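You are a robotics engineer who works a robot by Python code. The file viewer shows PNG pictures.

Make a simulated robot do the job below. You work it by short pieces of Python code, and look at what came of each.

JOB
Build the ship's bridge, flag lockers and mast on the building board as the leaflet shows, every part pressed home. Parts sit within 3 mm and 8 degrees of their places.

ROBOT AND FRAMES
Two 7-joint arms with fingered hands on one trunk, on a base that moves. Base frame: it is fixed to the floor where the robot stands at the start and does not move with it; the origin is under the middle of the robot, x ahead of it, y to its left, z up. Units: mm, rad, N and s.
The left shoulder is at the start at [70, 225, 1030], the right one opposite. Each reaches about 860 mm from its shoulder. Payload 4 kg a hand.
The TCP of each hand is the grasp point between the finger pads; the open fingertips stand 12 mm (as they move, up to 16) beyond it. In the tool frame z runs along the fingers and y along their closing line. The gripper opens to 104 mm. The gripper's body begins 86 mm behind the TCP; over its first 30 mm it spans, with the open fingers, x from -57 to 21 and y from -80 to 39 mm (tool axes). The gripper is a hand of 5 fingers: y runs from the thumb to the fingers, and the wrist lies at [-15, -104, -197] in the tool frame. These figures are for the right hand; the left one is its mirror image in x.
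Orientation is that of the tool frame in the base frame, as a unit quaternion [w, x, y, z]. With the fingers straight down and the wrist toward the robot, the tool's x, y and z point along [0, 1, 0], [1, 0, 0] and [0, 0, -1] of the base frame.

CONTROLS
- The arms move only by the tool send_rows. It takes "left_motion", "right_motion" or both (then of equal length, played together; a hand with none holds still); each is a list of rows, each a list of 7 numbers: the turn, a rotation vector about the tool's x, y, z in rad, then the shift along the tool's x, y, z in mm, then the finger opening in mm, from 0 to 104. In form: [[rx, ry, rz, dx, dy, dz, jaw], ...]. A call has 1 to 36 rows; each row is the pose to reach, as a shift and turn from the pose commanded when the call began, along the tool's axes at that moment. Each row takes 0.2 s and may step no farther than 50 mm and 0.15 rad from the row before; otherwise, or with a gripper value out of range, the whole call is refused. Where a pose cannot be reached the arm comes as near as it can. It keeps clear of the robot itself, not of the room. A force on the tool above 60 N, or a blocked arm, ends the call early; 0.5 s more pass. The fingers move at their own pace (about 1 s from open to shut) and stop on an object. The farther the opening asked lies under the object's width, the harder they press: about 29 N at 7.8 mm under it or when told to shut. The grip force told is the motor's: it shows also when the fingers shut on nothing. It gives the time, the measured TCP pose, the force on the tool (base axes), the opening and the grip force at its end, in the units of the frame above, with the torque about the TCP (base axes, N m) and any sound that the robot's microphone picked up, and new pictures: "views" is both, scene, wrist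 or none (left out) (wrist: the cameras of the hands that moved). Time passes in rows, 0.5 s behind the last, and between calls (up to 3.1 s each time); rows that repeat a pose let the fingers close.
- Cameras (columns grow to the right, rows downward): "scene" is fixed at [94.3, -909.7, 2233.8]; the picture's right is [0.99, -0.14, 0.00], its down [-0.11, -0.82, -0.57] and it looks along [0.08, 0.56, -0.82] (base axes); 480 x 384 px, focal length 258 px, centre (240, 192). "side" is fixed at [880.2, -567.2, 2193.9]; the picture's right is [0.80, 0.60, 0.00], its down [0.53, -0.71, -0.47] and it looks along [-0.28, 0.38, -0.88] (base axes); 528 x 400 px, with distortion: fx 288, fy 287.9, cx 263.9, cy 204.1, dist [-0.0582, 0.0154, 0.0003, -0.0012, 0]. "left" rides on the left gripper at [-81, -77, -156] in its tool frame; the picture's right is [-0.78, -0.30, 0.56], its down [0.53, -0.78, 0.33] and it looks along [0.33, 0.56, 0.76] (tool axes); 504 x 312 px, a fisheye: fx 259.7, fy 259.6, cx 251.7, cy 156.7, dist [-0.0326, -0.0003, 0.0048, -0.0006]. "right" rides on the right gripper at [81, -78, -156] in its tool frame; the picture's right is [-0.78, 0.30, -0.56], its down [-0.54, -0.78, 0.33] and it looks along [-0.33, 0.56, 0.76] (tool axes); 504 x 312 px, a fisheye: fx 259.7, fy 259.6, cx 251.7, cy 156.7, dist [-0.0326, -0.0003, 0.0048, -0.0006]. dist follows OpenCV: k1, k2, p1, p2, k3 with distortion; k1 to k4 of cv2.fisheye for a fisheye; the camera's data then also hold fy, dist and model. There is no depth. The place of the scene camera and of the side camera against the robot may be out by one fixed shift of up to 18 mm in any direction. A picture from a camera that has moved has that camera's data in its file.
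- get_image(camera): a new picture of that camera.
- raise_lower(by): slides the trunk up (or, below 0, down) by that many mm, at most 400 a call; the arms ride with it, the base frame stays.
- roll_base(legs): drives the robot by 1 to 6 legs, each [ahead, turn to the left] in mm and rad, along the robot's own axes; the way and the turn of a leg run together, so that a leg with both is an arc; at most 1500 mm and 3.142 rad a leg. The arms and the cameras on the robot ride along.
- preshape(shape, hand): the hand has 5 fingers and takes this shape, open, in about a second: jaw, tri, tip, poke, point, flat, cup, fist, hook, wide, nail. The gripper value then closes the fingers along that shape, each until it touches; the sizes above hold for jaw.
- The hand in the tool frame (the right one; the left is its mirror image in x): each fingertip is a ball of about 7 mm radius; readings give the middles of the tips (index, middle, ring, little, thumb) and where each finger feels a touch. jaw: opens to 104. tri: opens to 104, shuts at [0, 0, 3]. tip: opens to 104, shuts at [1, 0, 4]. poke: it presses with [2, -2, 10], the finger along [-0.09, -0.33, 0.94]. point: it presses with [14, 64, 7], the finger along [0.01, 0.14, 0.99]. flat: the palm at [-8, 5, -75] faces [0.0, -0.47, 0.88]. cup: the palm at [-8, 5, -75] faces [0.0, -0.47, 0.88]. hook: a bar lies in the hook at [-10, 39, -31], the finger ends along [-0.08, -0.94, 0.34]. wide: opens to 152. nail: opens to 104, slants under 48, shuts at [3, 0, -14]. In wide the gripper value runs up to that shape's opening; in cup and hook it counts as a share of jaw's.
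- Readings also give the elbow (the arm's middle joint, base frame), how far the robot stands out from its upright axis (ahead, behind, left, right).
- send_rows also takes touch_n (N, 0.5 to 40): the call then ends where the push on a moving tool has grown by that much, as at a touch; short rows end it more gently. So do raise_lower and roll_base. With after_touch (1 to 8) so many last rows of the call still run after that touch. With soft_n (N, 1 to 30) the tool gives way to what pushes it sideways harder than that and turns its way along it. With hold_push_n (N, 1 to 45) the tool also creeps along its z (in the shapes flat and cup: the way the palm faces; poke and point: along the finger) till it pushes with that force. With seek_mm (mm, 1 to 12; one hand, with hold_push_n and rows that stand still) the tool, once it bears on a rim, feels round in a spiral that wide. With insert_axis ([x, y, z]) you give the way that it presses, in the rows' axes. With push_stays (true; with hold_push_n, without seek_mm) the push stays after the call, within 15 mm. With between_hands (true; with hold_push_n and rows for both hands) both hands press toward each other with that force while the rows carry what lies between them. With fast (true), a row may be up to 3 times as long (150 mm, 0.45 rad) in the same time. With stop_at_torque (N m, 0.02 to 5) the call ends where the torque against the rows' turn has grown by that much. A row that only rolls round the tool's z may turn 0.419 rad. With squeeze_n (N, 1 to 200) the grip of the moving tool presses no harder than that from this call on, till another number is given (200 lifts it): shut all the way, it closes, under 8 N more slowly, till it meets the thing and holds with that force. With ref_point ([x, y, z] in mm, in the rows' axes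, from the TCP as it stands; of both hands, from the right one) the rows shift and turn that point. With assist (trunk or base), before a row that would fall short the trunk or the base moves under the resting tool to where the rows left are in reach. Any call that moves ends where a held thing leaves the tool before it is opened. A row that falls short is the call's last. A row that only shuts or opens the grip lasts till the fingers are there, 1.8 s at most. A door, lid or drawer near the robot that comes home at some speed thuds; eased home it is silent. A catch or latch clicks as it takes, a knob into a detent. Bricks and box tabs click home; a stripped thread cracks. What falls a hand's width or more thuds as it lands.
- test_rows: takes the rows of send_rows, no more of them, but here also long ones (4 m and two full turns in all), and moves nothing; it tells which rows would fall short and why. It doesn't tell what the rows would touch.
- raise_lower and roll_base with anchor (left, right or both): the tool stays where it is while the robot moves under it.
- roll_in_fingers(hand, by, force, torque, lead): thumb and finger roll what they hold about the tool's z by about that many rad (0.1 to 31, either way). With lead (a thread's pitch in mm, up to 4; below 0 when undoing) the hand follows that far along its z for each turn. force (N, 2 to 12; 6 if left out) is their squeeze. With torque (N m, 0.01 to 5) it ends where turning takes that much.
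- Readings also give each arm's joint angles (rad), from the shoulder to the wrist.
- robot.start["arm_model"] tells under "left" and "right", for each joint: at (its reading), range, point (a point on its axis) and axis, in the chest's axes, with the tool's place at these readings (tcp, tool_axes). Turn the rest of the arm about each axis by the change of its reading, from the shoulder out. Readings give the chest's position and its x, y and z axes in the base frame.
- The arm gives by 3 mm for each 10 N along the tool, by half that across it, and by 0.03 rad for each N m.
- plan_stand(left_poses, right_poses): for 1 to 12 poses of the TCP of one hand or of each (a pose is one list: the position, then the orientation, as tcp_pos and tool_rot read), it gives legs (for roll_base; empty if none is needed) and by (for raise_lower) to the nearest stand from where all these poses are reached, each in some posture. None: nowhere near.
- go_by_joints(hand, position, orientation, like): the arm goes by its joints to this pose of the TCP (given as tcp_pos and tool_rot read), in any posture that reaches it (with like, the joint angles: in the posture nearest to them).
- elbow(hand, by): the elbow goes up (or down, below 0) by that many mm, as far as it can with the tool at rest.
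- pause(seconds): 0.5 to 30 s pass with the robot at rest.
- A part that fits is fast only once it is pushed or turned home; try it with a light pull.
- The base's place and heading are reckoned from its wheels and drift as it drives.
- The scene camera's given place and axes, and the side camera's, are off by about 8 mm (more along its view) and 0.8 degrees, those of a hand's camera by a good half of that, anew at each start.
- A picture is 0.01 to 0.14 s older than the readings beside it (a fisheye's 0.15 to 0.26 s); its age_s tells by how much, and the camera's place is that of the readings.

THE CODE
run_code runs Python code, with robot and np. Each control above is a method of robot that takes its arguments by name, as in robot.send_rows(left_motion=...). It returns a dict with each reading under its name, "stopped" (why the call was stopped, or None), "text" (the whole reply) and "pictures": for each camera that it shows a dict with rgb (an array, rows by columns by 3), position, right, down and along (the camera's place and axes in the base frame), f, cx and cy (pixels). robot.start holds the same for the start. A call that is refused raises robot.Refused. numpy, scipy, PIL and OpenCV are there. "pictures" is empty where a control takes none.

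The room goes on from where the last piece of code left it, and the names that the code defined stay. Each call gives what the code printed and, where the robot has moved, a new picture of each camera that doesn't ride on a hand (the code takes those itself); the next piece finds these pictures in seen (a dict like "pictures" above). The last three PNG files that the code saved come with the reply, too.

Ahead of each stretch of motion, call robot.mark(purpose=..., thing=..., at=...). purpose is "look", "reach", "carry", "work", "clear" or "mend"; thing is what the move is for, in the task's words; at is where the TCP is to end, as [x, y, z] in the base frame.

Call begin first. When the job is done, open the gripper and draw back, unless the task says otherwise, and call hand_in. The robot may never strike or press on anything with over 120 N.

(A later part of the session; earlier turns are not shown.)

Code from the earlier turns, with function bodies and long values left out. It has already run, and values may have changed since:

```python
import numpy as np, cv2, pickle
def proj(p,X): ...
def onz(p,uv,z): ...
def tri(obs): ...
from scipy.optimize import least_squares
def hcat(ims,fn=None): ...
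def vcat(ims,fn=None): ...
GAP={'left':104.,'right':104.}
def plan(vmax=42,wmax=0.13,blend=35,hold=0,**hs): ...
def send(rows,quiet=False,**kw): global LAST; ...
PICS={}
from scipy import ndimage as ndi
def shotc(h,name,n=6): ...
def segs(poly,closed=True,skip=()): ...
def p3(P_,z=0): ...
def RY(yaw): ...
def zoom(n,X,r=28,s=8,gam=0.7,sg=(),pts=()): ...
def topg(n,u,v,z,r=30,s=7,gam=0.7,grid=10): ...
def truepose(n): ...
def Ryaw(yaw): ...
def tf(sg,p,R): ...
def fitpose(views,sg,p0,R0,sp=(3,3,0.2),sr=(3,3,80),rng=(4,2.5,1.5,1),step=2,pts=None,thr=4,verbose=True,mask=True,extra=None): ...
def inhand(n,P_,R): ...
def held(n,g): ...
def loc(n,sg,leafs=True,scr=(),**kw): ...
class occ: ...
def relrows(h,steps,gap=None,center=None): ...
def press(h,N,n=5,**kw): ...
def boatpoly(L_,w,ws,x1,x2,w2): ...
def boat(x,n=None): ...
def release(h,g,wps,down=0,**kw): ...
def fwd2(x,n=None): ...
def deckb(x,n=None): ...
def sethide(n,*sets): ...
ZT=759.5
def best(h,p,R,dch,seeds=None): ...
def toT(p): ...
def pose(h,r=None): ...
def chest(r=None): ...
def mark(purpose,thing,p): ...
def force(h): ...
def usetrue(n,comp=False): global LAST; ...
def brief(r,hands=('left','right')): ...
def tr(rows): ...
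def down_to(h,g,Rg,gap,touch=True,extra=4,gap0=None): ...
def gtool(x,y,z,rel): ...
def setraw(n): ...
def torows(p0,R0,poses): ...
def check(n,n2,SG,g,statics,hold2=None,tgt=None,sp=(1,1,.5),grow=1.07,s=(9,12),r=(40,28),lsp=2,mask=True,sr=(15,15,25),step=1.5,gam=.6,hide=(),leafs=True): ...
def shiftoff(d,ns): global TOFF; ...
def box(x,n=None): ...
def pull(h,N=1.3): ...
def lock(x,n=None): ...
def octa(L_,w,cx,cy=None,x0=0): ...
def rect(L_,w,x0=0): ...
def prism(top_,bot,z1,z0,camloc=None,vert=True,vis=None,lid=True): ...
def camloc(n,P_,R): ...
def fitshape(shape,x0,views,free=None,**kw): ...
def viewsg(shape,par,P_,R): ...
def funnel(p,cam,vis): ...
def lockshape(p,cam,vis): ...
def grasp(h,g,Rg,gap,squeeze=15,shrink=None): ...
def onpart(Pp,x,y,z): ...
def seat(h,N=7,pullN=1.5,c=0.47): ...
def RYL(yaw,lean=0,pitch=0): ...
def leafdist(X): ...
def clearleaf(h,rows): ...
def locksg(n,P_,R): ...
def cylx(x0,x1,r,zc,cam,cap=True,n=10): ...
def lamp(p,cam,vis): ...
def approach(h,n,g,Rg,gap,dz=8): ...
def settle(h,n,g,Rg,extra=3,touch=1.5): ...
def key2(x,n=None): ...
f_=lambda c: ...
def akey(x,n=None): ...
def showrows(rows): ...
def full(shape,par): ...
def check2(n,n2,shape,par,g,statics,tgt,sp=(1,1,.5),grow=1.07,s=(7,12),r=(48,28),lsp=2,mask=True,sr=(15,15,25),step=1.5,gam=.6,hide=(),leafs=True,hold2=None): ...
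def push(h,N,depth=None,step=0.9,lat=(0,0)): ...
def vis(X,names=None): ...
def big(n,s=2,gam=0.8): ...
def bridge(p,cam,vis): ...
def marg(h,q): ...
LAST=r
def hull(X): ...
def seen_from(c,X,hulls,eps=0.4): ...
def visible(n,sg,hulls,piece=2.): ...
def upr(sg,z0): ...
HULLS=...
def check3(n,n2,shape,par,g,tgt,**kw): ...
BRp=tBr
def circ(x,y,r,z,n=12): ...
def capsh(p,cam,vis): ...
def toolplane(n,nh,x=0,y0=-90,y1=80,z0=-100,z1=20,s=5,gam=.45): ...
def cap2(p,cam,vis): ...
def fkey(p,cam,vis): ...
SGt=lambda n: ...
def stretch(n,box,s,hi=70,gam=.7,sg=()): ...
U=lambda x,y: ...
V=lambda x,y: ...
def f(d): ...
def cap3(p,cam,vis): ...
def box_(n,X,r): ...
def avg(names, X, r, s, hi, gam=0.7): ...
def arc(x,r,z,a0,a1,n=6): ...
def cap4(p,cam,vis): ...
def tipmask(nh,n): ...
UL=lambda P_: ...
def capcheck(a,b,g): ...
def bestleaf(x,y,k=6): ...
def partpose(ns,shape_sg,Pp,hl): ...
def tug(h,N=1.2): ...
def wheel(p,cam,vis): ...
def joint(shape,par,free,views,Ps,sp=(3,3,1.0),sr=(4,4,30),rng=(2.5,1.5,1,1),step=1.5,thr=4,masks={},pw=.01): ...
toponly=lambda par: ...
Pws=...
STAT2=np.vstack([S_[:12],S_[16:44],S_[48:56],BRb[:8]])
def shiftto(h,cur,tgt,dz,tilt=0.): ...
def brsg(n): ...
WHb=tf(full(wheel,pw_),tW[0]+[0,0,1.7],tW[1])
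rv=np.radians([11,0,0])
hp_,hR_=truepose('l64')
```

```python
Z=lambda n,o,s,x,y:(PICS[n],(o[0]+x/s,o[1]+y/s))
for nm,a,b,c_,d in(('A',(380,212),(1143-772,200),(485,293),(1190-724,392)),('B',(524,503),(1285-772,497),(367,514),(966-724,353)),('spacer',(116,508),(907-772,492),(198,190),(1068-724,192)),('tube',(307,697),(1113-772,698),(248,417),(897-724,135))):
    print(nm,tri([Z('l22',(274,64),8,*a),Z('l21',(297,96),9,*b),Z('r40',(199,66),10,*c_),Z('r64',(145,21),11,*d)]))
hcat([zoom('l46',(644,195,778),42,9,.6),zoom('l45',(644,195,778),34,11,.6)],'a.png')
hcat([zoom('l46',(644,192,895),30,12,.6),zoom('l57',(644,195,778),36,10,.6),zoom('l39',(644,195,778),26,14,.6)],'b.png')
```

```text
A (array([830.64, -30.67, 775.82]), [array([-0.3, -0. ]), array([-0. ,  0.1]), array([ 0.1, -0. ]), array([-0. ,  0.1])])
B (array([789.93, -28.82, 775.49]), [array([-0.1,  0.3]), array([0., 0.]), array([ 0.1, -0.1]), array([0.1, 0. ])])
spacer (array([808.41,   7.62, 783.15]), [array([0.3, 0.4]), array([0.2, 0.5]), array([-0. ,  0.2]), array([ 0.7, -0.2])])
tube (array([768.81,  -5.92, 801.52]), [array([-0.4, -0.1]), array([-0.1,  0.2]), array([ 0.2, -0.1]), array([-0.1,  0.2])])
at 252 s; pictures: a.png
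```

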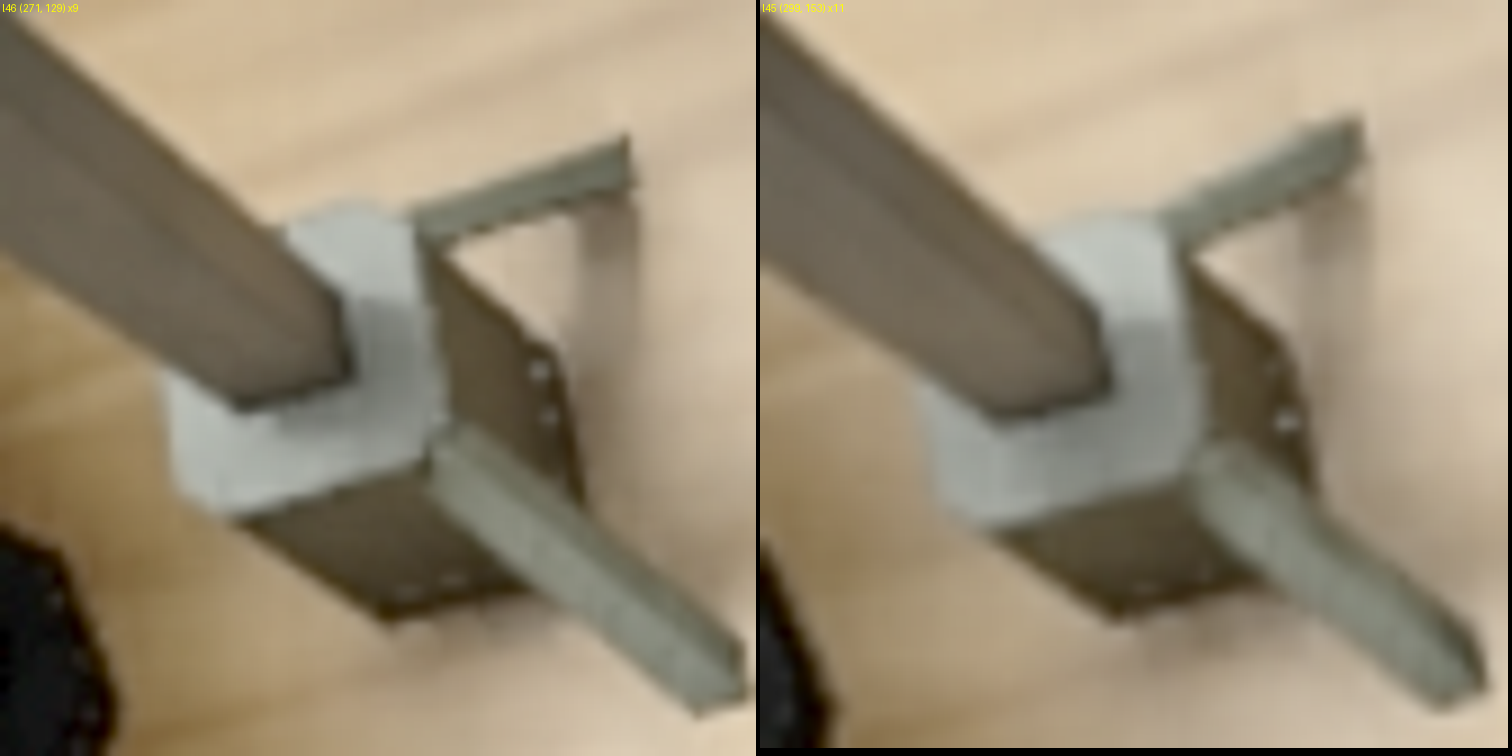

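```python
def rodsil(a,b,r,cam,t0=0.12,t1=0.92):
    a=np.array(a,float); b=np.array(b,float); e=np.cross(b-a,cam-(a+b)/2); e/=np.linalg.norm(e)
    return [(a+t0*(b-a)+s*r*e,a+t1*(b-a)+s*r*e) for s in(-1,1)]
def mast(p,cam,vis):
    Hc,Lt,wt,ct,Lb,wb,cb,a,Ht,x0_,y0_,z0_,x1,y1,sr_=p
    if vis is None:
        c=np.array([-100,-100,300.]) if cam is None else cam
        v1=prism(octa(Lt,wt,ct),octa(Lb,wb,cb),Hc,0,cam)[1]; v2=prism(rect(a,a),rect(a,a),Ht,Hc,cam)[1]; vis=(v1,v2,c,cam is None,None)
    v1,v2,c,al,keep=vis
    sg=prism(octa(Lt,wt,ct),octa(Lb,wb,cb),Hc,0,None,vis=v1)[0]
    sg+=prism(rect(a,a),rect(a,a),Ht-3,Hc,None,vis=v2,lid=False)[0]
    for s in(-1,1): sg+=rodsil((x0_,s*y0_,z0_),(x1,s*y1,1),sr_,c)
    sg=np.array(sg)
    if keep is None:
        # pieces of the edges that the mast itself does not hide
        H=[hull(np.vstack([p3(rect(a,a),Hc),p3(rect(a,a),Ht)])),hull(np.vstack([p3(octa(Lt,wt,ct),Hc),p3(octa(Lb,wb,cb),0)]))]+[hull([q+e for q in(np.array([x0_,s*y0_,z0_]),np.array([x1,s*y1,1.])) for e in np.vstack([np.eye(3),-np.eye(3)])*sr_*1.1]) for s in(-1,1)]
        keep=[]
        for i,(A,B) in enumerate(sg):
            k=max(1,int(np.linalg.norm(B-A)/1.5)); t=np.linspace(0,1,k+1); ok=np.ones(k,bool) if al else seen_from(c,A+((t[1:]+t[:-1])/2)[:,None]*(B-A),H if i<len(sg)-4 else H[:2],eps=.25)
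            j=0
            while j<k:
                if ok[j]:
                    m=j
                    while m<k and ok[m]: m+=1
                    keep.append((i,t[j],t[m])); j=m
                else: j+=1
        vis=(v1,v2,c,al,keep)
    return [(sg[i,0]+t0*(sg[i,1]-sg[i,0]),sg[i,0]+t1*(sg[i,1]-sg[i,0])) for i,t0,t1 in keep],vis
p=PICS['l46']; Z6=lambda x,y:(271+x/9,129+y/9)
print([onz(p,Z6(*q),z).round(1) for q,z in(((632,160),760),((725,690),760),((390,622),760),((585,490),760),((555,350),760),((290,360),793),((232,520),793),((432,455),793),((412,225),793),((240,408),793),((350,378),793))])
```

```text
[array([625.7, 215.8, 760. ]), array([670.1, 211.3, 760. ]), array([656.2, 186.1, 760. ]), array([651.1, 204.4, 760. ]), array([639., 205., 760.]), array([646.2, 193.4, 793. ]), array([655.9, 186.9, 793. ]), array([656.3, 201.7, 793. ]), array([640. , 204.3, 793. ]), array([648.3, 189.1, 793. ]), array([649.1, 197.4, 793. ])]
at 252 s; pictures: none, as the robot has not moved
```

```python
pm0=np.array([33,20,20,2.5,22,22,3,8,143,-9,9,30,-20,22,2.2])
names=['l46','l45','l39','l57']
Pm=[(np.r_[645.6,193.3,ZT],Ryaw(174)),(np.r_[645.6,192,ZT],Ryaw(174)),(np.r_[644,192.7,ZT],Ryaw(174)),(np.r_[645.3,192,ZT],Ryaw(174))]
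Pm=[fitpose(n,viewsg(mast,pm0,*P_),*P_,sp=(2,2,.7),sr=(2,2,30),rng=(4,3,2),step=2) for n,P_ in zip(names,Pm)]
pm,Pm,MS=joint(mast,pm0,[0,1,2,3,4,5,6,7,9,10,12,13,14],[[n] for n in names],Pm,rng=(3,2,1.5,1,1),sp=(2,2,.7),sr=(3,3,30),pw=.1)
hcat([zoom('l46',(644,195,785),48,8,.6,sg=MS['l46']),zoom('l57',(644,195,785),40,9,.6,sg=MS['l57'])],'a.png')
hcat([zoom('l46',(645,193,895),30,10,.6,sg=MS['l46'],pts=[tf([0,0,z],*Pm[0]) for z in(140,143,146)]),zoom('l45',(645,193,895),25,12,.6,sg=MS['l45'],pts=[tf([0,0,z],*Pm[1]) for z in(140,143,146)]),zoom('l39',(644,195,785),30,10,.6,sg=MS['l39'])],'c.png')
```

```text
pose [646.26 193.41 759.52] ypr [174.29   0.44   0.48] d [ 0.66  0.11  0.02 -9.12 -6.86  5.06] sd [0.18 0.14 0.42 1.07 1.54 4.72] [(327, 0.45)]
pose [646.02 192.06 758.84] ypr [177.39   0.08  -0.05] d [ 0.42  0.06 -0.66  0.85 -1.41 59.11] sd [0.18 0.14 0.54 1.19 1.62 5.8 ] [(232, 0.21)]
pose [644.17 193.03 759.13] ypr [175.76   0.03  -0.06] d [ 0.17  0.33 -0.37  0.98 -0.64 30.74] sd [0.13 0.29 0.66 1.92 1.31 8.42] [(160, 0.35)]
pose [647.4  194.08 759.44] ypr [167.14  -0.03   0.02] d [   2.1     2.08   -0.06   -0.19    0.5  -119.74] sd [ 0.63  1.56  0.65  1.97  1.68 14.95] [(94, 0.24)]
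par [ 31.93  20.19  20.35   3.13  23.43  23.84   5.29   8.17 143.    -5.63   6.74  30.   -16.11  20.55   1.99] 
 sd [0.39 0.13 0.13 0.12 0.25 0.26 0.17 0.04 0.29 0.26 0.32 0.26 0.04] [(433, 0.18), (275, 0.19), (212, 0.27), (119, 0.19)]
  ['l46'] [645.76 193.17 760.44] [176.27   0.21   0.54]
  ['l45'] [645.17 191.5  757.93] [178.41   0.13  -0.12]
  ['l39'] [644.28 192.27 759.03] [176.23  -0.15  -0.02]
  ['l57'] [649.44 200.27 759.06] [162.99  -0.15   0.08]
at 252 s; pictures: a.png, c.png
```

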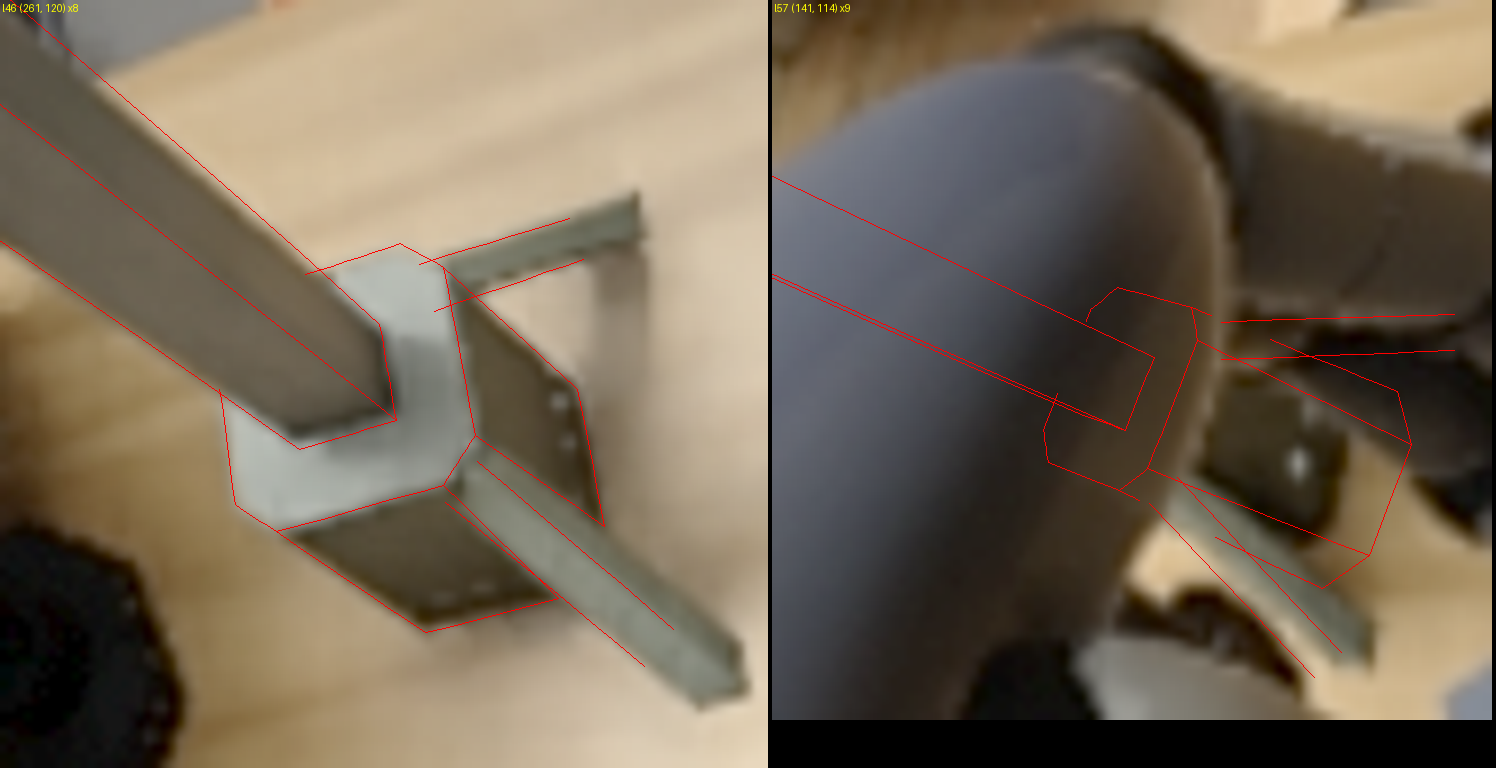

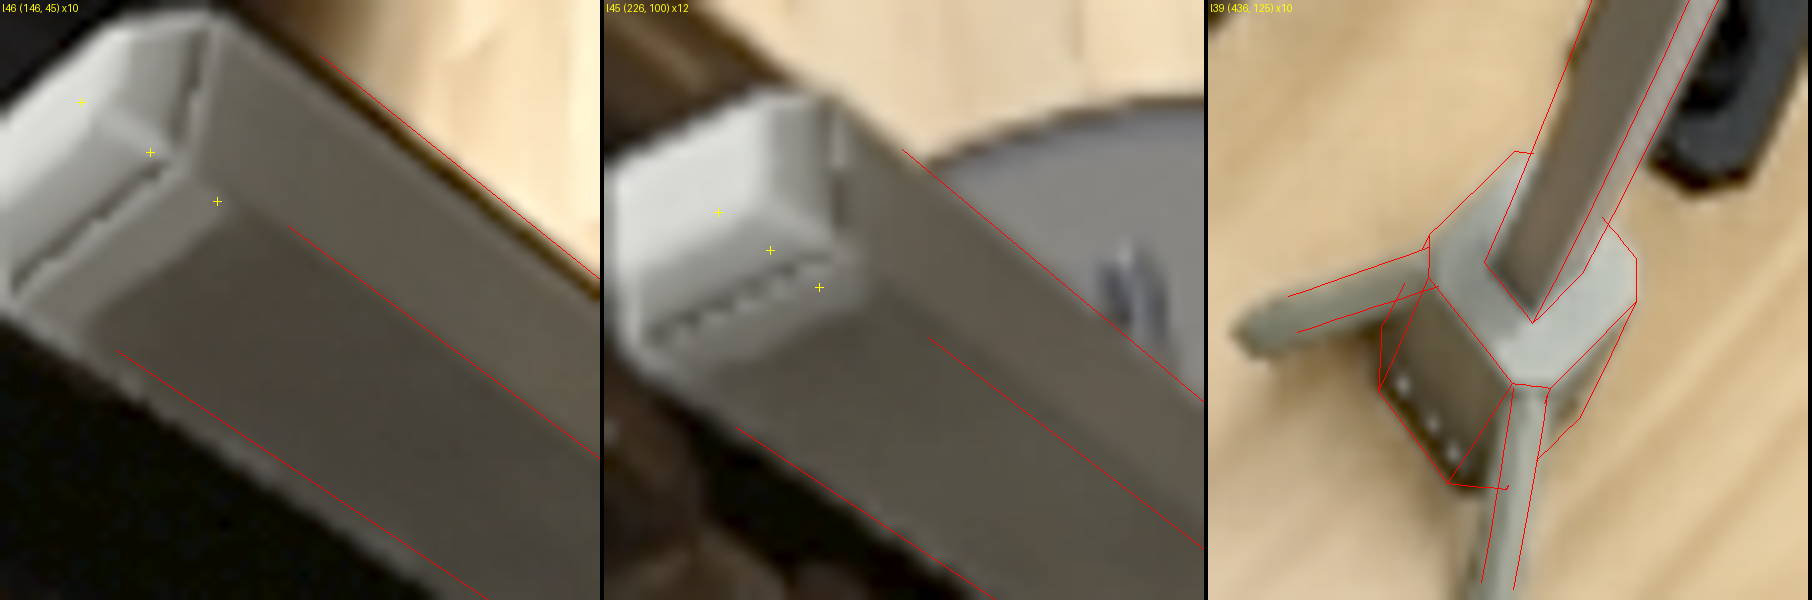

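```python
hp_,hR_=truepose('r68'); print(hR_.T@(PICS['l62']['position']-hp_))
for n,nh in (('l63','r69'),('l64','r70'),('l23','r36'),('l8','r6'),('l18','r22'),('r22','l18'),('r69','l63'),('r65','l59'),('l56','r63')):
    hp_,hR_=truepose(nh); print(n,nh,(hR_.T@(PICS[n]['position']-hp_)).round(0),[np.round(proj(PICS[n],hp_+hR_@np.array(q))) for q in([0,0,0],[0,-60,-100],[-15,-104,-197])])
hcat([toolplane('l62','r68',y0=-120,z0=-150,s=4,gam=.6),toolplane('r69','l63',y0=-120,z0=-150,s=4,gam=.6)],'a.png')
```

```text
[327.44 155.93 -66.01]
l63 r69 [232.  20. -42.] [array([ 366., -122.]), array([ 383., -247.]), array([ 363., -348.])]
l64 r70 [214.  -1. -23.] [array([ 316., -161.]), array([ 284., -303.]), array([ 217., -398.])]
l23 r36 [ 159.   -8. -228.] [array([402.,  82.]), array([461.,   3.]), array([ 500., -130.])]
l8 r6 [ 228.   -1. -248.] [array([405.,  51.]), array([448., -18.]), array([ 472., -118.])]
l18 r22 [ 169.  184. -165.] [array([424., -21.]), array([ 437., -120.]), array([ 414., -210.])]
r22 l18 [-343.   17. -162.] [array([259.,   1.]), array([269., -75.]), array([ 286., -147.])]
r69 l63 [-250.  -13. -283.] [array([109.,  52.]), array([74., -9.]), array([ 41., -86.])]
r65 l59 [ -12.  252. -255.] [array([114.,  38.]), array([139., -47.]), array([ 163., -122.])]
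l56 r63 [606. 650. -11.] [array([  7., 202.]), array([-16., 180.]), array([-36., 165.])]
at 252 s; pictures: a.png
```

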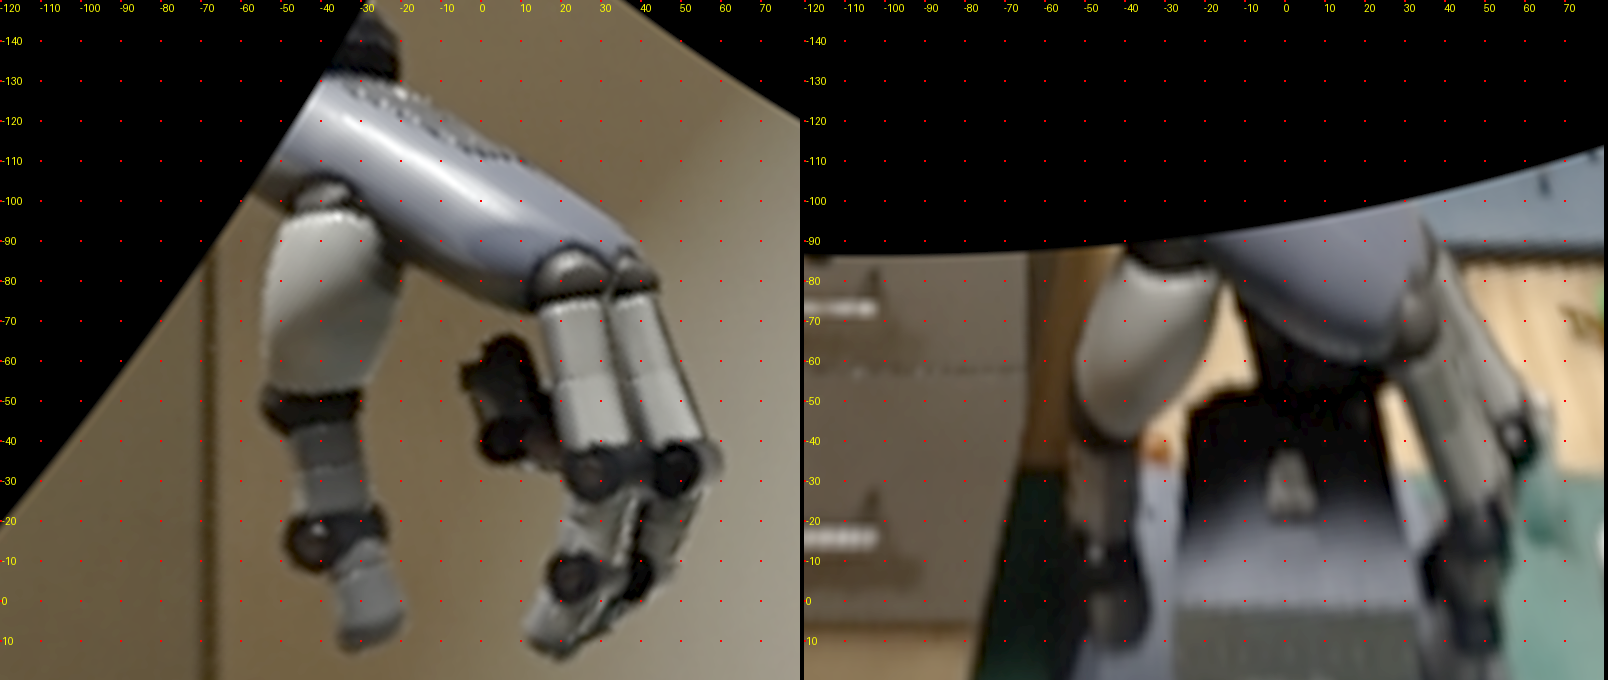

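```python
def merge(a,b,delay=0):
    """rows of two hands into one call; b starts so many rows later"""
    (ka,ra),(kb,rb)=list(a.items())[0],list(b.items())[0]
    rb=[[0,0,0,0,0,0,float(GAP0[kb.split('_')[0]])]]*delay+rb; n=max(len(ra),len(rb))
    return {ka:ra+[ra[-1]]*(n-len(ra)),kb:rb+[rb[-1]]*(n-len(rb))}
GAP0=dict(GAP)
p0,R0=pose('left'); hm=np.array([646.,191.5,936])
ra=release('left',70,[(p0+[0,0,62],R0,70),((672,40,935),RY(-3),50),(hm,RY(-3.5),30)],hold=2,blend=30)
dB=np.array([789.9,-28.8,ZT]); dA=np.array([830.6,-30.7,ZT])
gB_=dB+[1,0,12.3]; hB=gB_+[0,0,42]
rb=plan(right=[((795,-150,925),RY(20),26),(hB+[0,-4,50],RY(0),23),(hB,RY(0),22)],hold=2,blend=30)
rows=merge(ra,rb,3); tr(rows); showrows(rows)
```

```text
16 rows; left hand would fall short: row 6, 7, 8, 9, 10, 11, 12, 13, 14, 15, 16 (row 6: joint 4 at its end (1 is at the shoulder); short by 37.0 mm and 0.052 rad; another posture of the arm reaches the last pose; with assist the robot looks for a place from which the rows are in reach) | right hand would fall short: row 12, 13, 14, 15, 16 (row 12: the arm would meet the other arm; short by 3.0 mm and 0.0 rad; another posture of the arm reaches the last pose; with assist the robot looks for a place from which the rows are in reach)
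   680    -98    840     -0      0     11     70      774   -335    962     55     -0      0     34
   680    -98    862     -0      0     11     70      774   -335    962     55     -0      0     34
   679    -95    898     -0      0     11     70      774   -335    962     55     -0      0     34
   678    -60    911     -1      0      8     65      776   -315    958     51     -0      0     33
   675    -20    921     -2      0      5     59      780   -281    952     45     -0      0     32
   673     20    930     -3      0      2     53      784   -245    944     38     -0      0     30
   669     60    935     -3      0      0     47      788   -208    937     31     -0      0     29
   662    100    935     -3      0     -0     42      792   -172    929     24     -0      0     27
   655    141    936     -3      0      0     37      795   -136    918     18      0      0     26
   649    173    936     -3      0      0     32      793   -101    900     12      0      0     25
   646    191    936     -4      0     -0     30      792    -67    881      6      0      0     24
   646    191    936     -4      0     -0     30      791    -35    861      1      0      0     23
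   646    191    936     -4      0     -0     30      791    -30    832      0      0      0     22
   646    191    936     -4      0     -0     30      791    -29    814      0      0      0     22
   646    191    936     -4      0     -0     30      791    -29    814      0      0      0     22
   646    191    936     -4      0     -0     30      791    -29    814      0      0      0     22
at 252 s; pictures: scene, side
```

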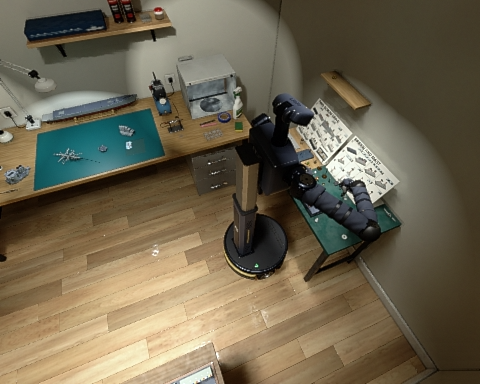

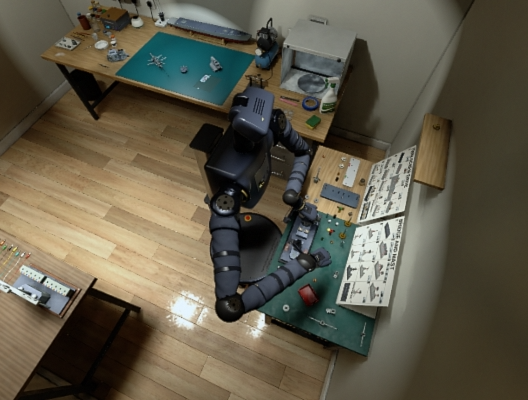

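```python
GAP.update(GAP0)
hm=np.array([690.,215,937])
ra=release('left',70,[(p0+[0,0,62],R0,70),((705,50,930),RY(-45),50),(hm,RY(-93.5),30)],hold=2,blend=30)
rows=merge(ra,rb,6); tr(rows); showrows(rows)
```

```text
19 rows; every row is in reach
   680    -98    840     -0      0     11     70      774   -335    962     55     -0      0     34
   680    -98    862     -0      0     11     70      774   -335    962     55     -0      0     34
   680    -97    897     -1      0     11     70      774   -335    962     55     -0      0     34
   683    -77    906     -7      1      9     67      774   -335    962     55     -0      0     34
   687    -54    911    -14      1      8     64      774   -335    962     55     -0      0     34
   691    -31    915    -21      1      6     61      774   -335    962     55     -0      0     34
   695     -8    919    -28      1      4     58      776   -315    958     51     -0      0     33
   699     16    924    -35      1      2     55      780   -281    952     45     -0      0     32
   703     39    928    -42      0      1     52      784   -245    944     38     -0      0     30
   704     63    931    -49      0      0     48      788   -208    937     31     -0      0     29
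   702     87    932    -56      0      0     46      792   -172    929     24     -0      0     27
   699    112    933    -63      0      0     43      795   -136    918     18      0      0     26
   697    136    934    -70      0      0     40      793   -101    900     12      0      0     25
   695    160    935    -77      0      0     37      792    -67    881      6      0      0     24
   693    185    936    -85      0      0     34      791    -35    861      1      0      0     23
   691    204    937    -90      0      0     31      791    -30    832      0      0      0     22
   690    215    937    -94      0      0     30      791    -29    814      0      0      0     22
   690    215    937    -94      0      0     30      791    -29    814      0      0      0     22
   690    215    937    -94      0      0     30      791    -29    814      0      0      0     22
at 252 s; pictures: scene, side
```

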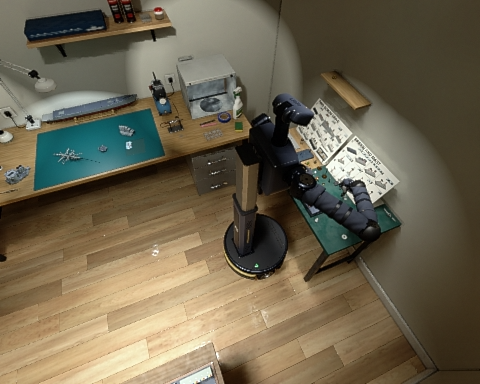

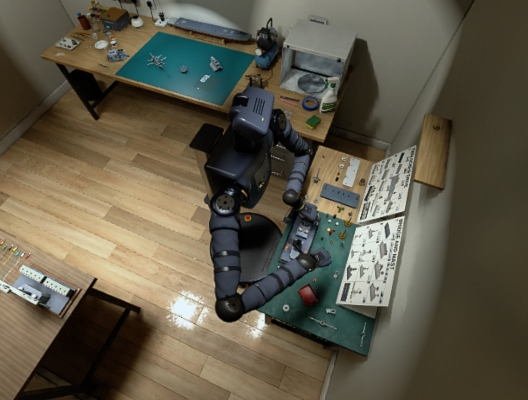

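```python
mark('reach','dome',gB_); r=send(rows)
shotc('right','r71',8); shotc('left','l65',8)
vcat([big('r71',2.2),big('l65',2.2)],'a.png')
```

```text
t 257.1 stopped  
  left T [692.27 217.69 937.1 ] ypr [-93.49   0.02  -0.23] F [-0.37 -0.21  0.2 ] Fm [-0.46 -0.05  0.04] gap 30.0 grip 0.0 q [0.719, 1.531, -1.115, 1.84, 2.133, -1.115, -1.588] 
   touch None
  right T [789.49 -31.31 813.  ] ypr [ 0.07  0.02 -0.16] F [-0.53 -0.79  1.4 ] Fm [ 0.24  0.07 -0.02] gap 22.6 grip 0.1 q [0.909, -0.04, -1.665, 1.433, 0.269, -1.445, 1.625] 
   touch None
at 257 s; pictures: scene, side, a.png
```

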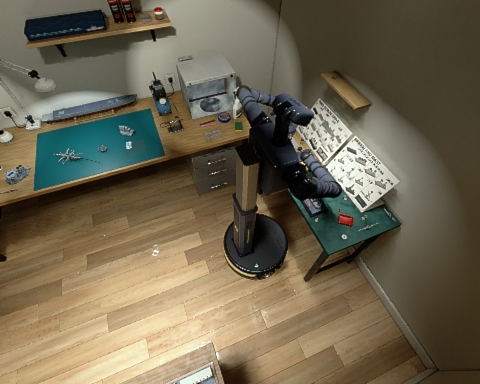

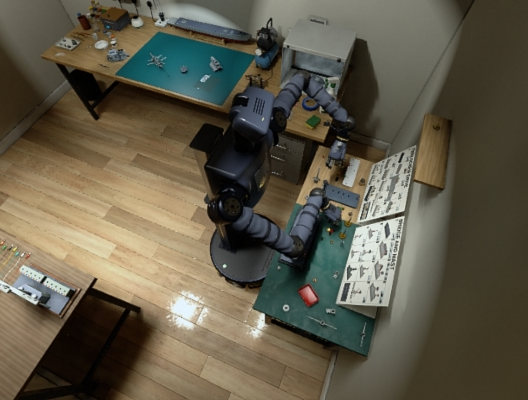

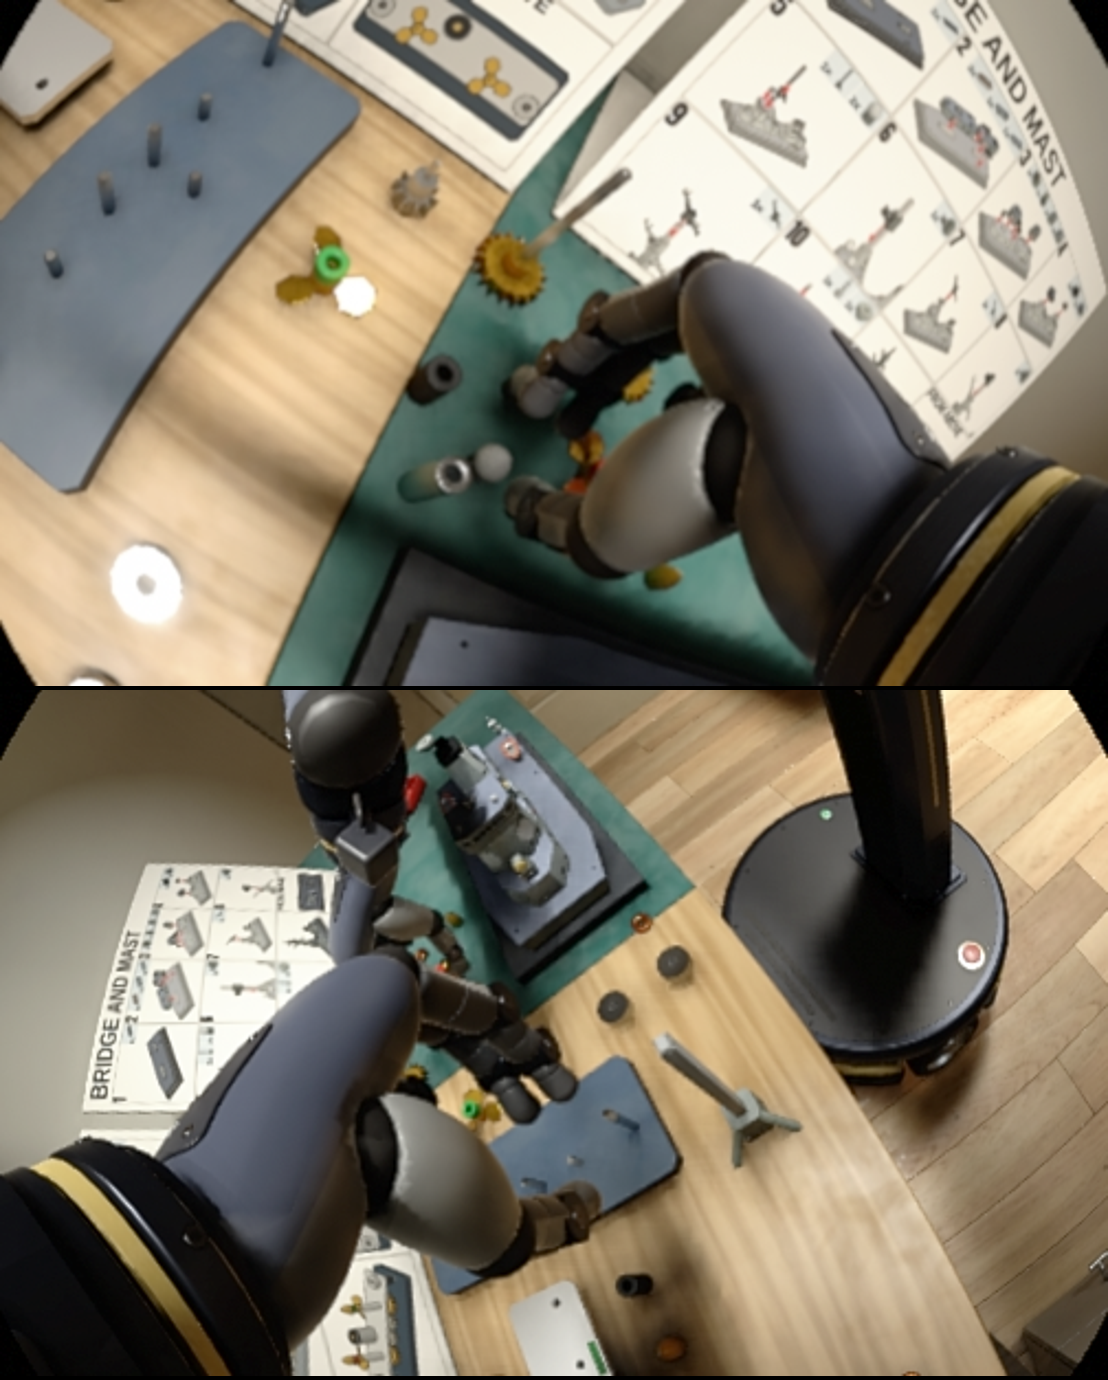

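```python
def sphsil(C_,r,cam,n=14):
    d=cam-C_; L_=np.linalg.norm(d); d=d/L_; e1=np.cross(d,[0,0,1.]); e1/=np.linalg.norm(e1); e2=np.cross(d,e1)
    a=np.arange(n)*2*np.pi/n; rr=r*np.sqrt(1-(r/L_)**2)*(1+1/np.cos(np.pi/n))/2*1.004
    return segs(C_+d*r*r/L_+rr*(np.cos(a)[:,None]*e1+np.sin(a)[:,None]*e2))
def dome(p,cam,vis):
    zc,rs,rc=p
    c=vis if vis is not None else (np.array([100,100,200.]) if cam is None else cam)
    a=np.arctan2(c[1],c[0])
    return sphsil(np.array([0,0,zc]),rs,c)+arc(0,rc,0,a-1.3,a+1.3,5),c
pd,Pd,MS=joint(dome,[16.1,7.2,6],[0,1,2],[['l22','l21','r40','r7']],[(dB,np.eye(3))],sp=(1,1,.3),sr=(1,1,1),step=1,rng=(1.5,1,1))
pd,Pd2,MS2=joint(dome,pd,[0,1,2],[['l22','l21','r40','r7']],[(dA,np.eye(3))],sp=(1,1,.3),sr=(1,1,1),step=1,rng=(1.5,1,1))
dB=Pd[0][0]; dA=Pd2[0][0]
loc('r71',visible('r71',STAT2,HULLS),sp=2)
SGs=lambda P_:(lambda n:np.array(sphsil(np.array([0,0,pd[0]]),pd[1],camloc(n,*P_))))
Pb_=fitpose('r71',SGs((dB,np.eye(3))),dB,np.eye(3),sp=(3,3,.5),sr=(1,1,1),rng=(3,2,1),step=1)
hcat([zoom('l22',dB+[0,0,10],22,10,.7,sg=MS['l22']),zoom('r71',dB+[0,0,10],30,10,.5,sg=tf(viewsg(dome,pd,*Pb_)('r71'),*Pb_))],'a.png')
```

```text
par [15.64  6.99  6.2 ] 
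 sd [0.38 0.04 0.2 ] [(65, 0.08), (56, 0.15), (38, 0.18), (41, 0.18)]
  ['l22', 'l21', 'r40', 'r7'] [790.05 -28.9  759.54] [-90.  -0.  -0.]
par [15.69  6.92  6.28] 
 sd [0.39 0.05 0.27] [(56, 0.16), (45, 0.13), (36, 0.11), (38, 0.19)]
  ['l22', 'l21', 'r40', 'r7'] [830.94 -30.92 759.56] [-90.  -0.   0.]
loc r71 leaf 22 screws 1 edges 45 0.15 shift [-0.29 -0.08 -0.6 ] [-1.08  1.55 -0.  ] tcp true [789.69 -30.84 811.82] read [789.49 -31.31 813.  ] [790.23 -30.57 812.44]
pose [790.1  -28.4  759.66] ypr [-90.  -0.  -0.] d [ 0.05  0.5   0.13 -0.    0.   -0.  ] sd [0.24 0.24 0.49 1.   1.   1.  ] [(30, 0.17)]
at 257 s; pictures: a.png
```

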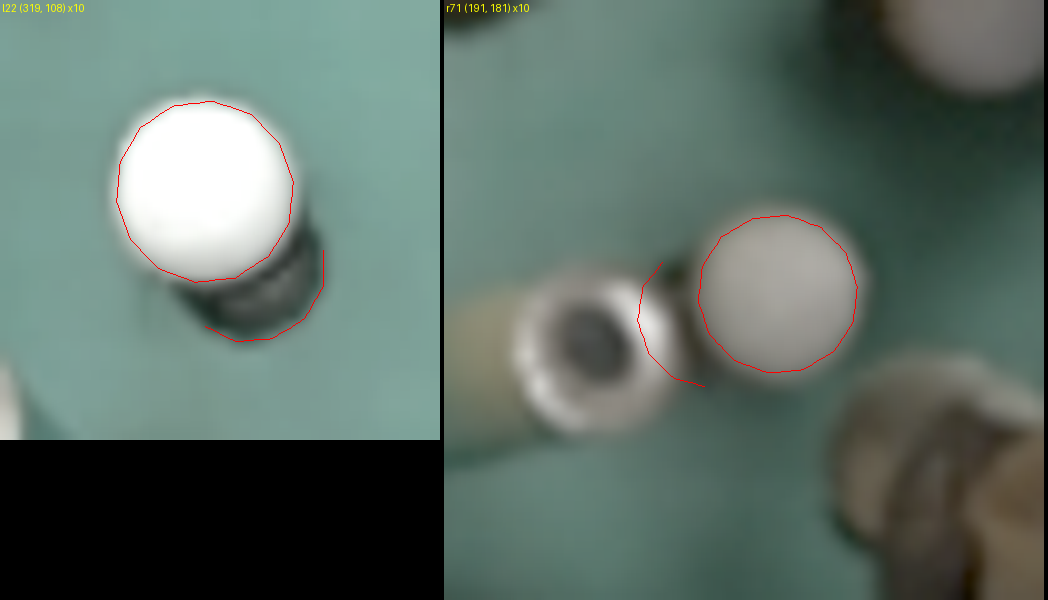

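```python
usetrue('r71'); Rg=RY(0); g=np.r_[790.3,-28.7,ZT+12.3]
r=approach('right','r72',g,Rg,23,dz=13)
loc('r72',visible('r72',STAT2,HULLS),sp=2)
Pb_=fitpose('r72',SGs((dB,np.eye(3))),dB,np.eye(3),sp=(3,3,.5),sr=(1,1,1),rng=(3,2,1),step=1)
zoom('r72',dB+[0,0,10],50,8,.5,sg=tf(viewsg(dome,pd,*Pb_)('r72'),*Pb_)).save('a.png'); print(inhand('r72',*Pb_)[0],LAST['right_fingertips'])
```

```text
true r71 [789.69 -30.84 811.82] [ 0.14  0.09 -0.23]
t 258.4 stopped  
  right T [791.7  -28.49 785.7 ] ypr [ 0.07 -0.2   0.3 ] F [ 0.2   0.36 -1.  ] Fm  gap 23.3 grip 0.0 q [0.827, -0.056, -1.634, 1.346, 0.185, -1.382, 1.595] 
   touch None
loc r72 leaf 20 screws 1 edges 39 0.2 shift [ 1.19 -0.18  1.29] [-0.66  1.5   0.63] tcp true [792.14 -28.1  786.92] read [791.7  -28.49 785.7 ] [791.15 -27.86 785.7 ]
pose [790.29 -28.81 759.55] ypr [-90.  -0.  -0.] d [ 0.24  0.08  0.02 -0.    0.    0.  ] sd [0.28 0.27 0.49 1.   1.   1.  ] [(25, 0.12)]
[-0.83 -1.95 27.35] [[8.6, 18.3, 3.9], [-9.2, 18.3, 4.6], [-25.0, -7.0, -55.1], [-36.4, -8.4, -62.4], [0.5, -19.8, 3.0]]
at 258 s; pictures: scene, side, a.png
```

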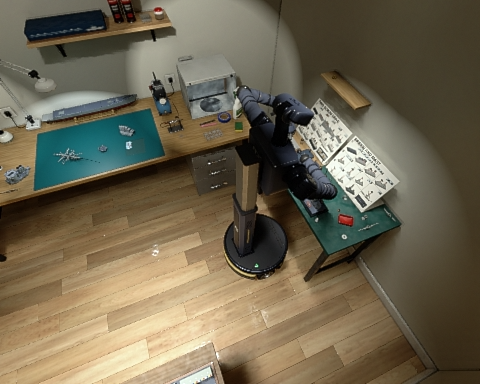

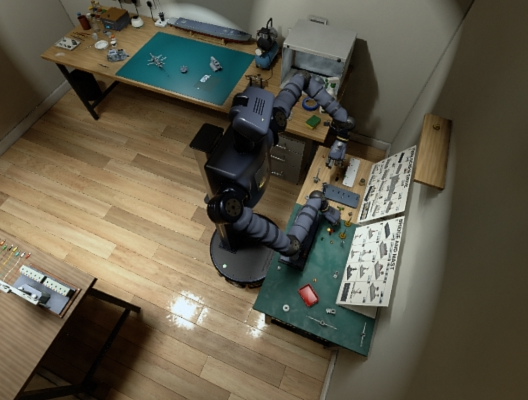

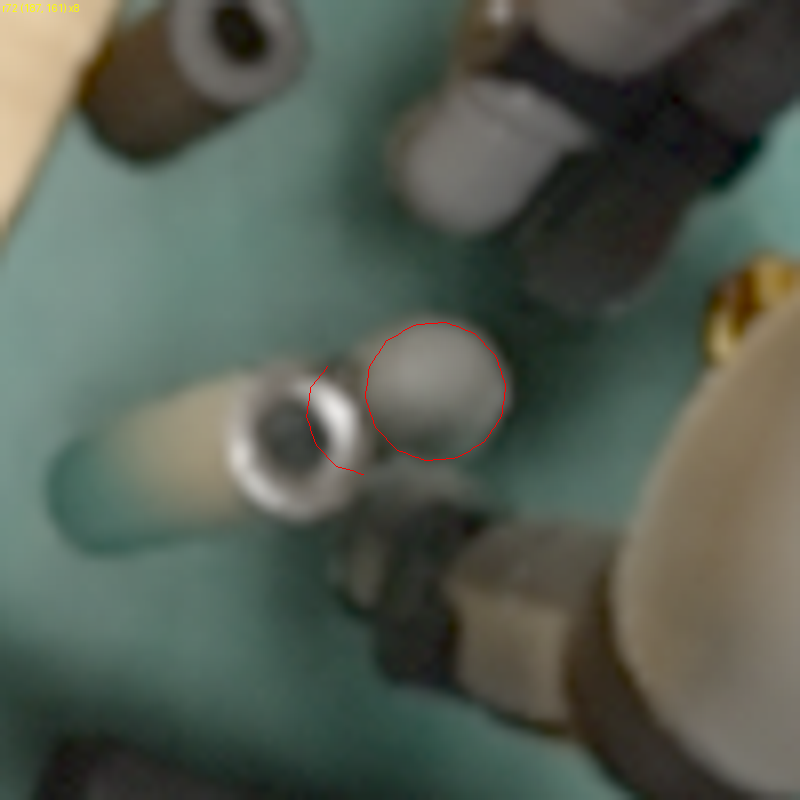

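```python
g=np.r_[Pb_[0][:2]+[0.2,0],ZT+12.3]
r=settle('right','r72',g,Rg)
shotc('right','r73',6); loc('r73',visible('r73',STAT2,HULLS),sp=2)
Pb_=fitpose('r73',SGs((dB,np.eye(3))),dB,np.eye(3),sp=(3,3,.5),sr=(1,1,1),rng=(3,2,1),step=1); gD=inhand('r73',*Pb_); print(gD[0])
zoom('r73',dB+[0,0,10],50,8,.5,sg=tf(viewsg(dome,pd,*Pb_)('r73'),*Pb_)).save('a.png')
```

```text
true r72 [792.14 -28.1  786.92] [ 0.17 -0.22  0.26]
to go [ -1.65  -0.71 -15.12] [-0.26  0.22 -0.17]
t 260.9 stopped stopped in row 10 (right hand): the force on the tool changed by as much as was asked; the 
  right T [790.87 -27.74 771.6 ] ypr [-0.5   0.04 -0.32] F [-0.66 -0.13  1.  ] Fm  gap 23.9 grip 0.1 q [0.806, -0.072, -1.639, 1.299, 0.171, -1.363, 1.6] 
   touch [None, None, None, None, [3.8, -23.1, 12.0]]
loc r73 leaf 19 screws 1 edges 35 0.2 shift [ 0.81 -0.31 -1.01] [-0.44  1.05  0.31] tcp true [790.08 -27.75 771.3 ] read [790.87 -27.74 771.6 ] [789.43 -27.4  772.36]
pose [789.46 -28.41 759.66] ypr [-90.  -0.   0.] d [-0.59  0.49  0.13 -0.   -0.   -0.  ] sd [0.26 0.28 0.48 1.   1.   1.  ] [(35, 0.16)]
[-0.62 -0.6  11.64]
at 261 s; pictures: scene, side, a.png
```

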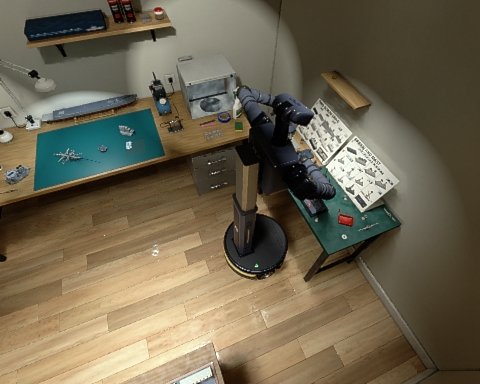

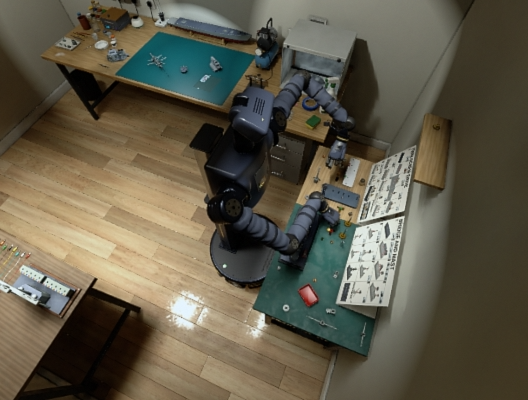

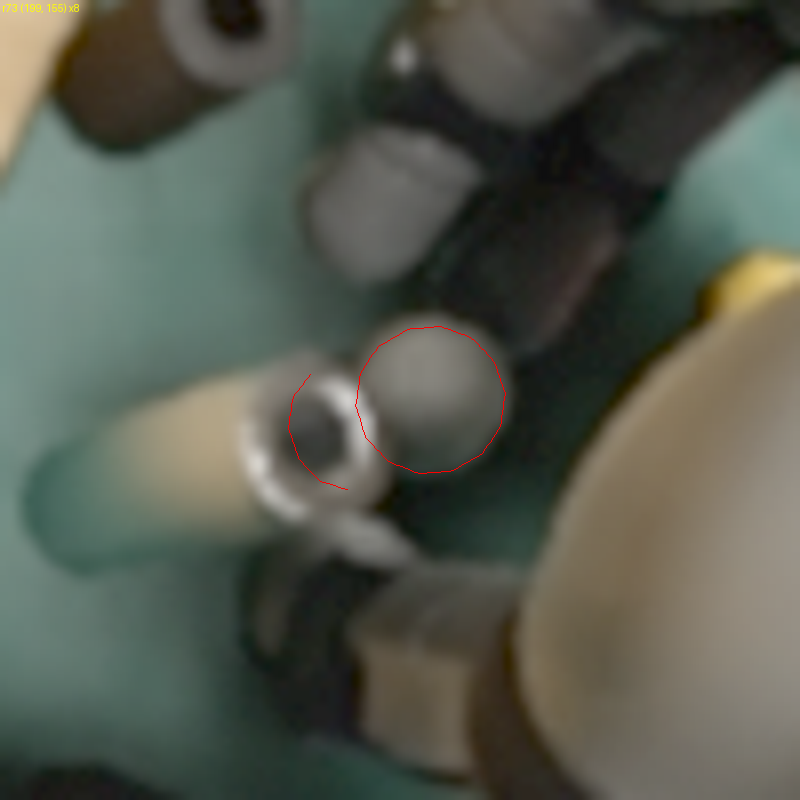

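```python
r=send({'right_motion':[[0,0,0,0,0,-0.4,23.],[0,0,0,0,0,-0.4,0.],[0,0,0,0,0,-0.4,0.]]},squeeze_n=10)
shotc('right','r74',8); loc('r74',visible('r74',STAT2,HULLS),sp=2)
Pb_=fitpose('r74',SGs(held('r74',gD)),*held('r74',gD),sp=(3,3,.5),sr=(1,1,1),rng=(3,2,1),step=1); gD=inhand('r74',*Pb_); print(gD[0],LAST['right_fingertips'])
# pegs in the wheelhouse's own frame
def pegs(p,cam,vis):
    x,y,z,r_=p
    c=vis if vis is not None else cam
    return segs(circ(x,y,r_,z,8))+segs(circ(x,-y,r_,z,8)),c
VW={'l39':Pws[0],'l45':Pws[1],'l46':Pws[2]}
out=[]
for n,P_ in VW.items():
    for s in(1,-1):
        X=tf([14,18*s,21.5],*P_); uv=proj(PICS[n],X); I=PICS[n]['rgb'].astype(float); I=I[...,0]+I[...,1]*0   # pegs are whiter than the blue roof
        x0_,y0_=int(uv[0]),int(uv[1]); w=I[y0_-6:y0_+7,x0_-6:x0_+7]; m=np.clip(w-(np.median(w)+0.55*(w.max()-np.median(w))),0,None)
        c_=np.array(ndi.center_of_mass(m))[::-1]+[x0_-6+.5,y0_-6+.5]; out.append((n,s,c_))
def f(x): return np.concatenate([proj(PICS[n],tf([x[0],s*x[1]+x[3],x[2]],*VW[n]))-c_ for n,s,c_ in out])
s=least_squares(f,[14,18,21.5,0]); print(s.x,s.fun.round(1))
zoom('r74',dB+[0,0,10],50,8,.5,sg=tf(viewsg(dome,pd,*Pb_)('r74'),*Pb_)).save('a.png')
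hcat([zoom(n,tf([14,18*sg_,20],*VW[n]),10,18,.7,pts=[tf([s.x[0],sg_*s.x[1],z],*VW[n]) for z in(16.3,s.x[2])]) for n in('l46','l39') for sg_ in(1,-1)],'b.png')
```

```text
t 262.6 stopped  
  right T [789.01 -27.34 772.  ] ypr [-0.5  -0.05 -0.25] F [-0.82  0.02  0.6 ] Fm [-0.14  0.24  1.35] gap 0.7 grip 6.8 q [0.808, -0.072, -1.639, 1.299, 0.171, -1.363, 1.6] 
   touch [[3.6, 6.0, 3.0], [-6.5, 7.5, 3.8], None, None, [-0.4, -2.8, 2.0]]
loc r74 leaf 19 screws 1 edges 34 0.21 shift [ 0.92 -0.32 -1.09] [-0.25  0.14  0.56] tcp true [790.23 -27.34 771.89] read [789.01 -27.34 772.  ] [789.29 -27.03 772.98]
pose [789.62 -28.   760.26] ypr [-89.99   0.01   0.08] d [0. 0. 0. 0. 0. 0.] sd [3.  3.  0.5 1.  1.  1. ] []
[-0.62 -0.6  11.64] [[9.3, 7.8, 3.9], [-9.3, 11.9, 5.1], [-25.2, -6.9, -58.3], [-35.9, -7.1, -65.6], [-0.4, -7.3, 2.9]]
[13.84 17.98 22.85 -0.36] [-0.1 -0.6  1.4  0.8  0.2 -0.1  0.1 -0.1  0.4  0.   0.1  0.3]
at 263 s; pictures: scene, side, a.png, b.png
```

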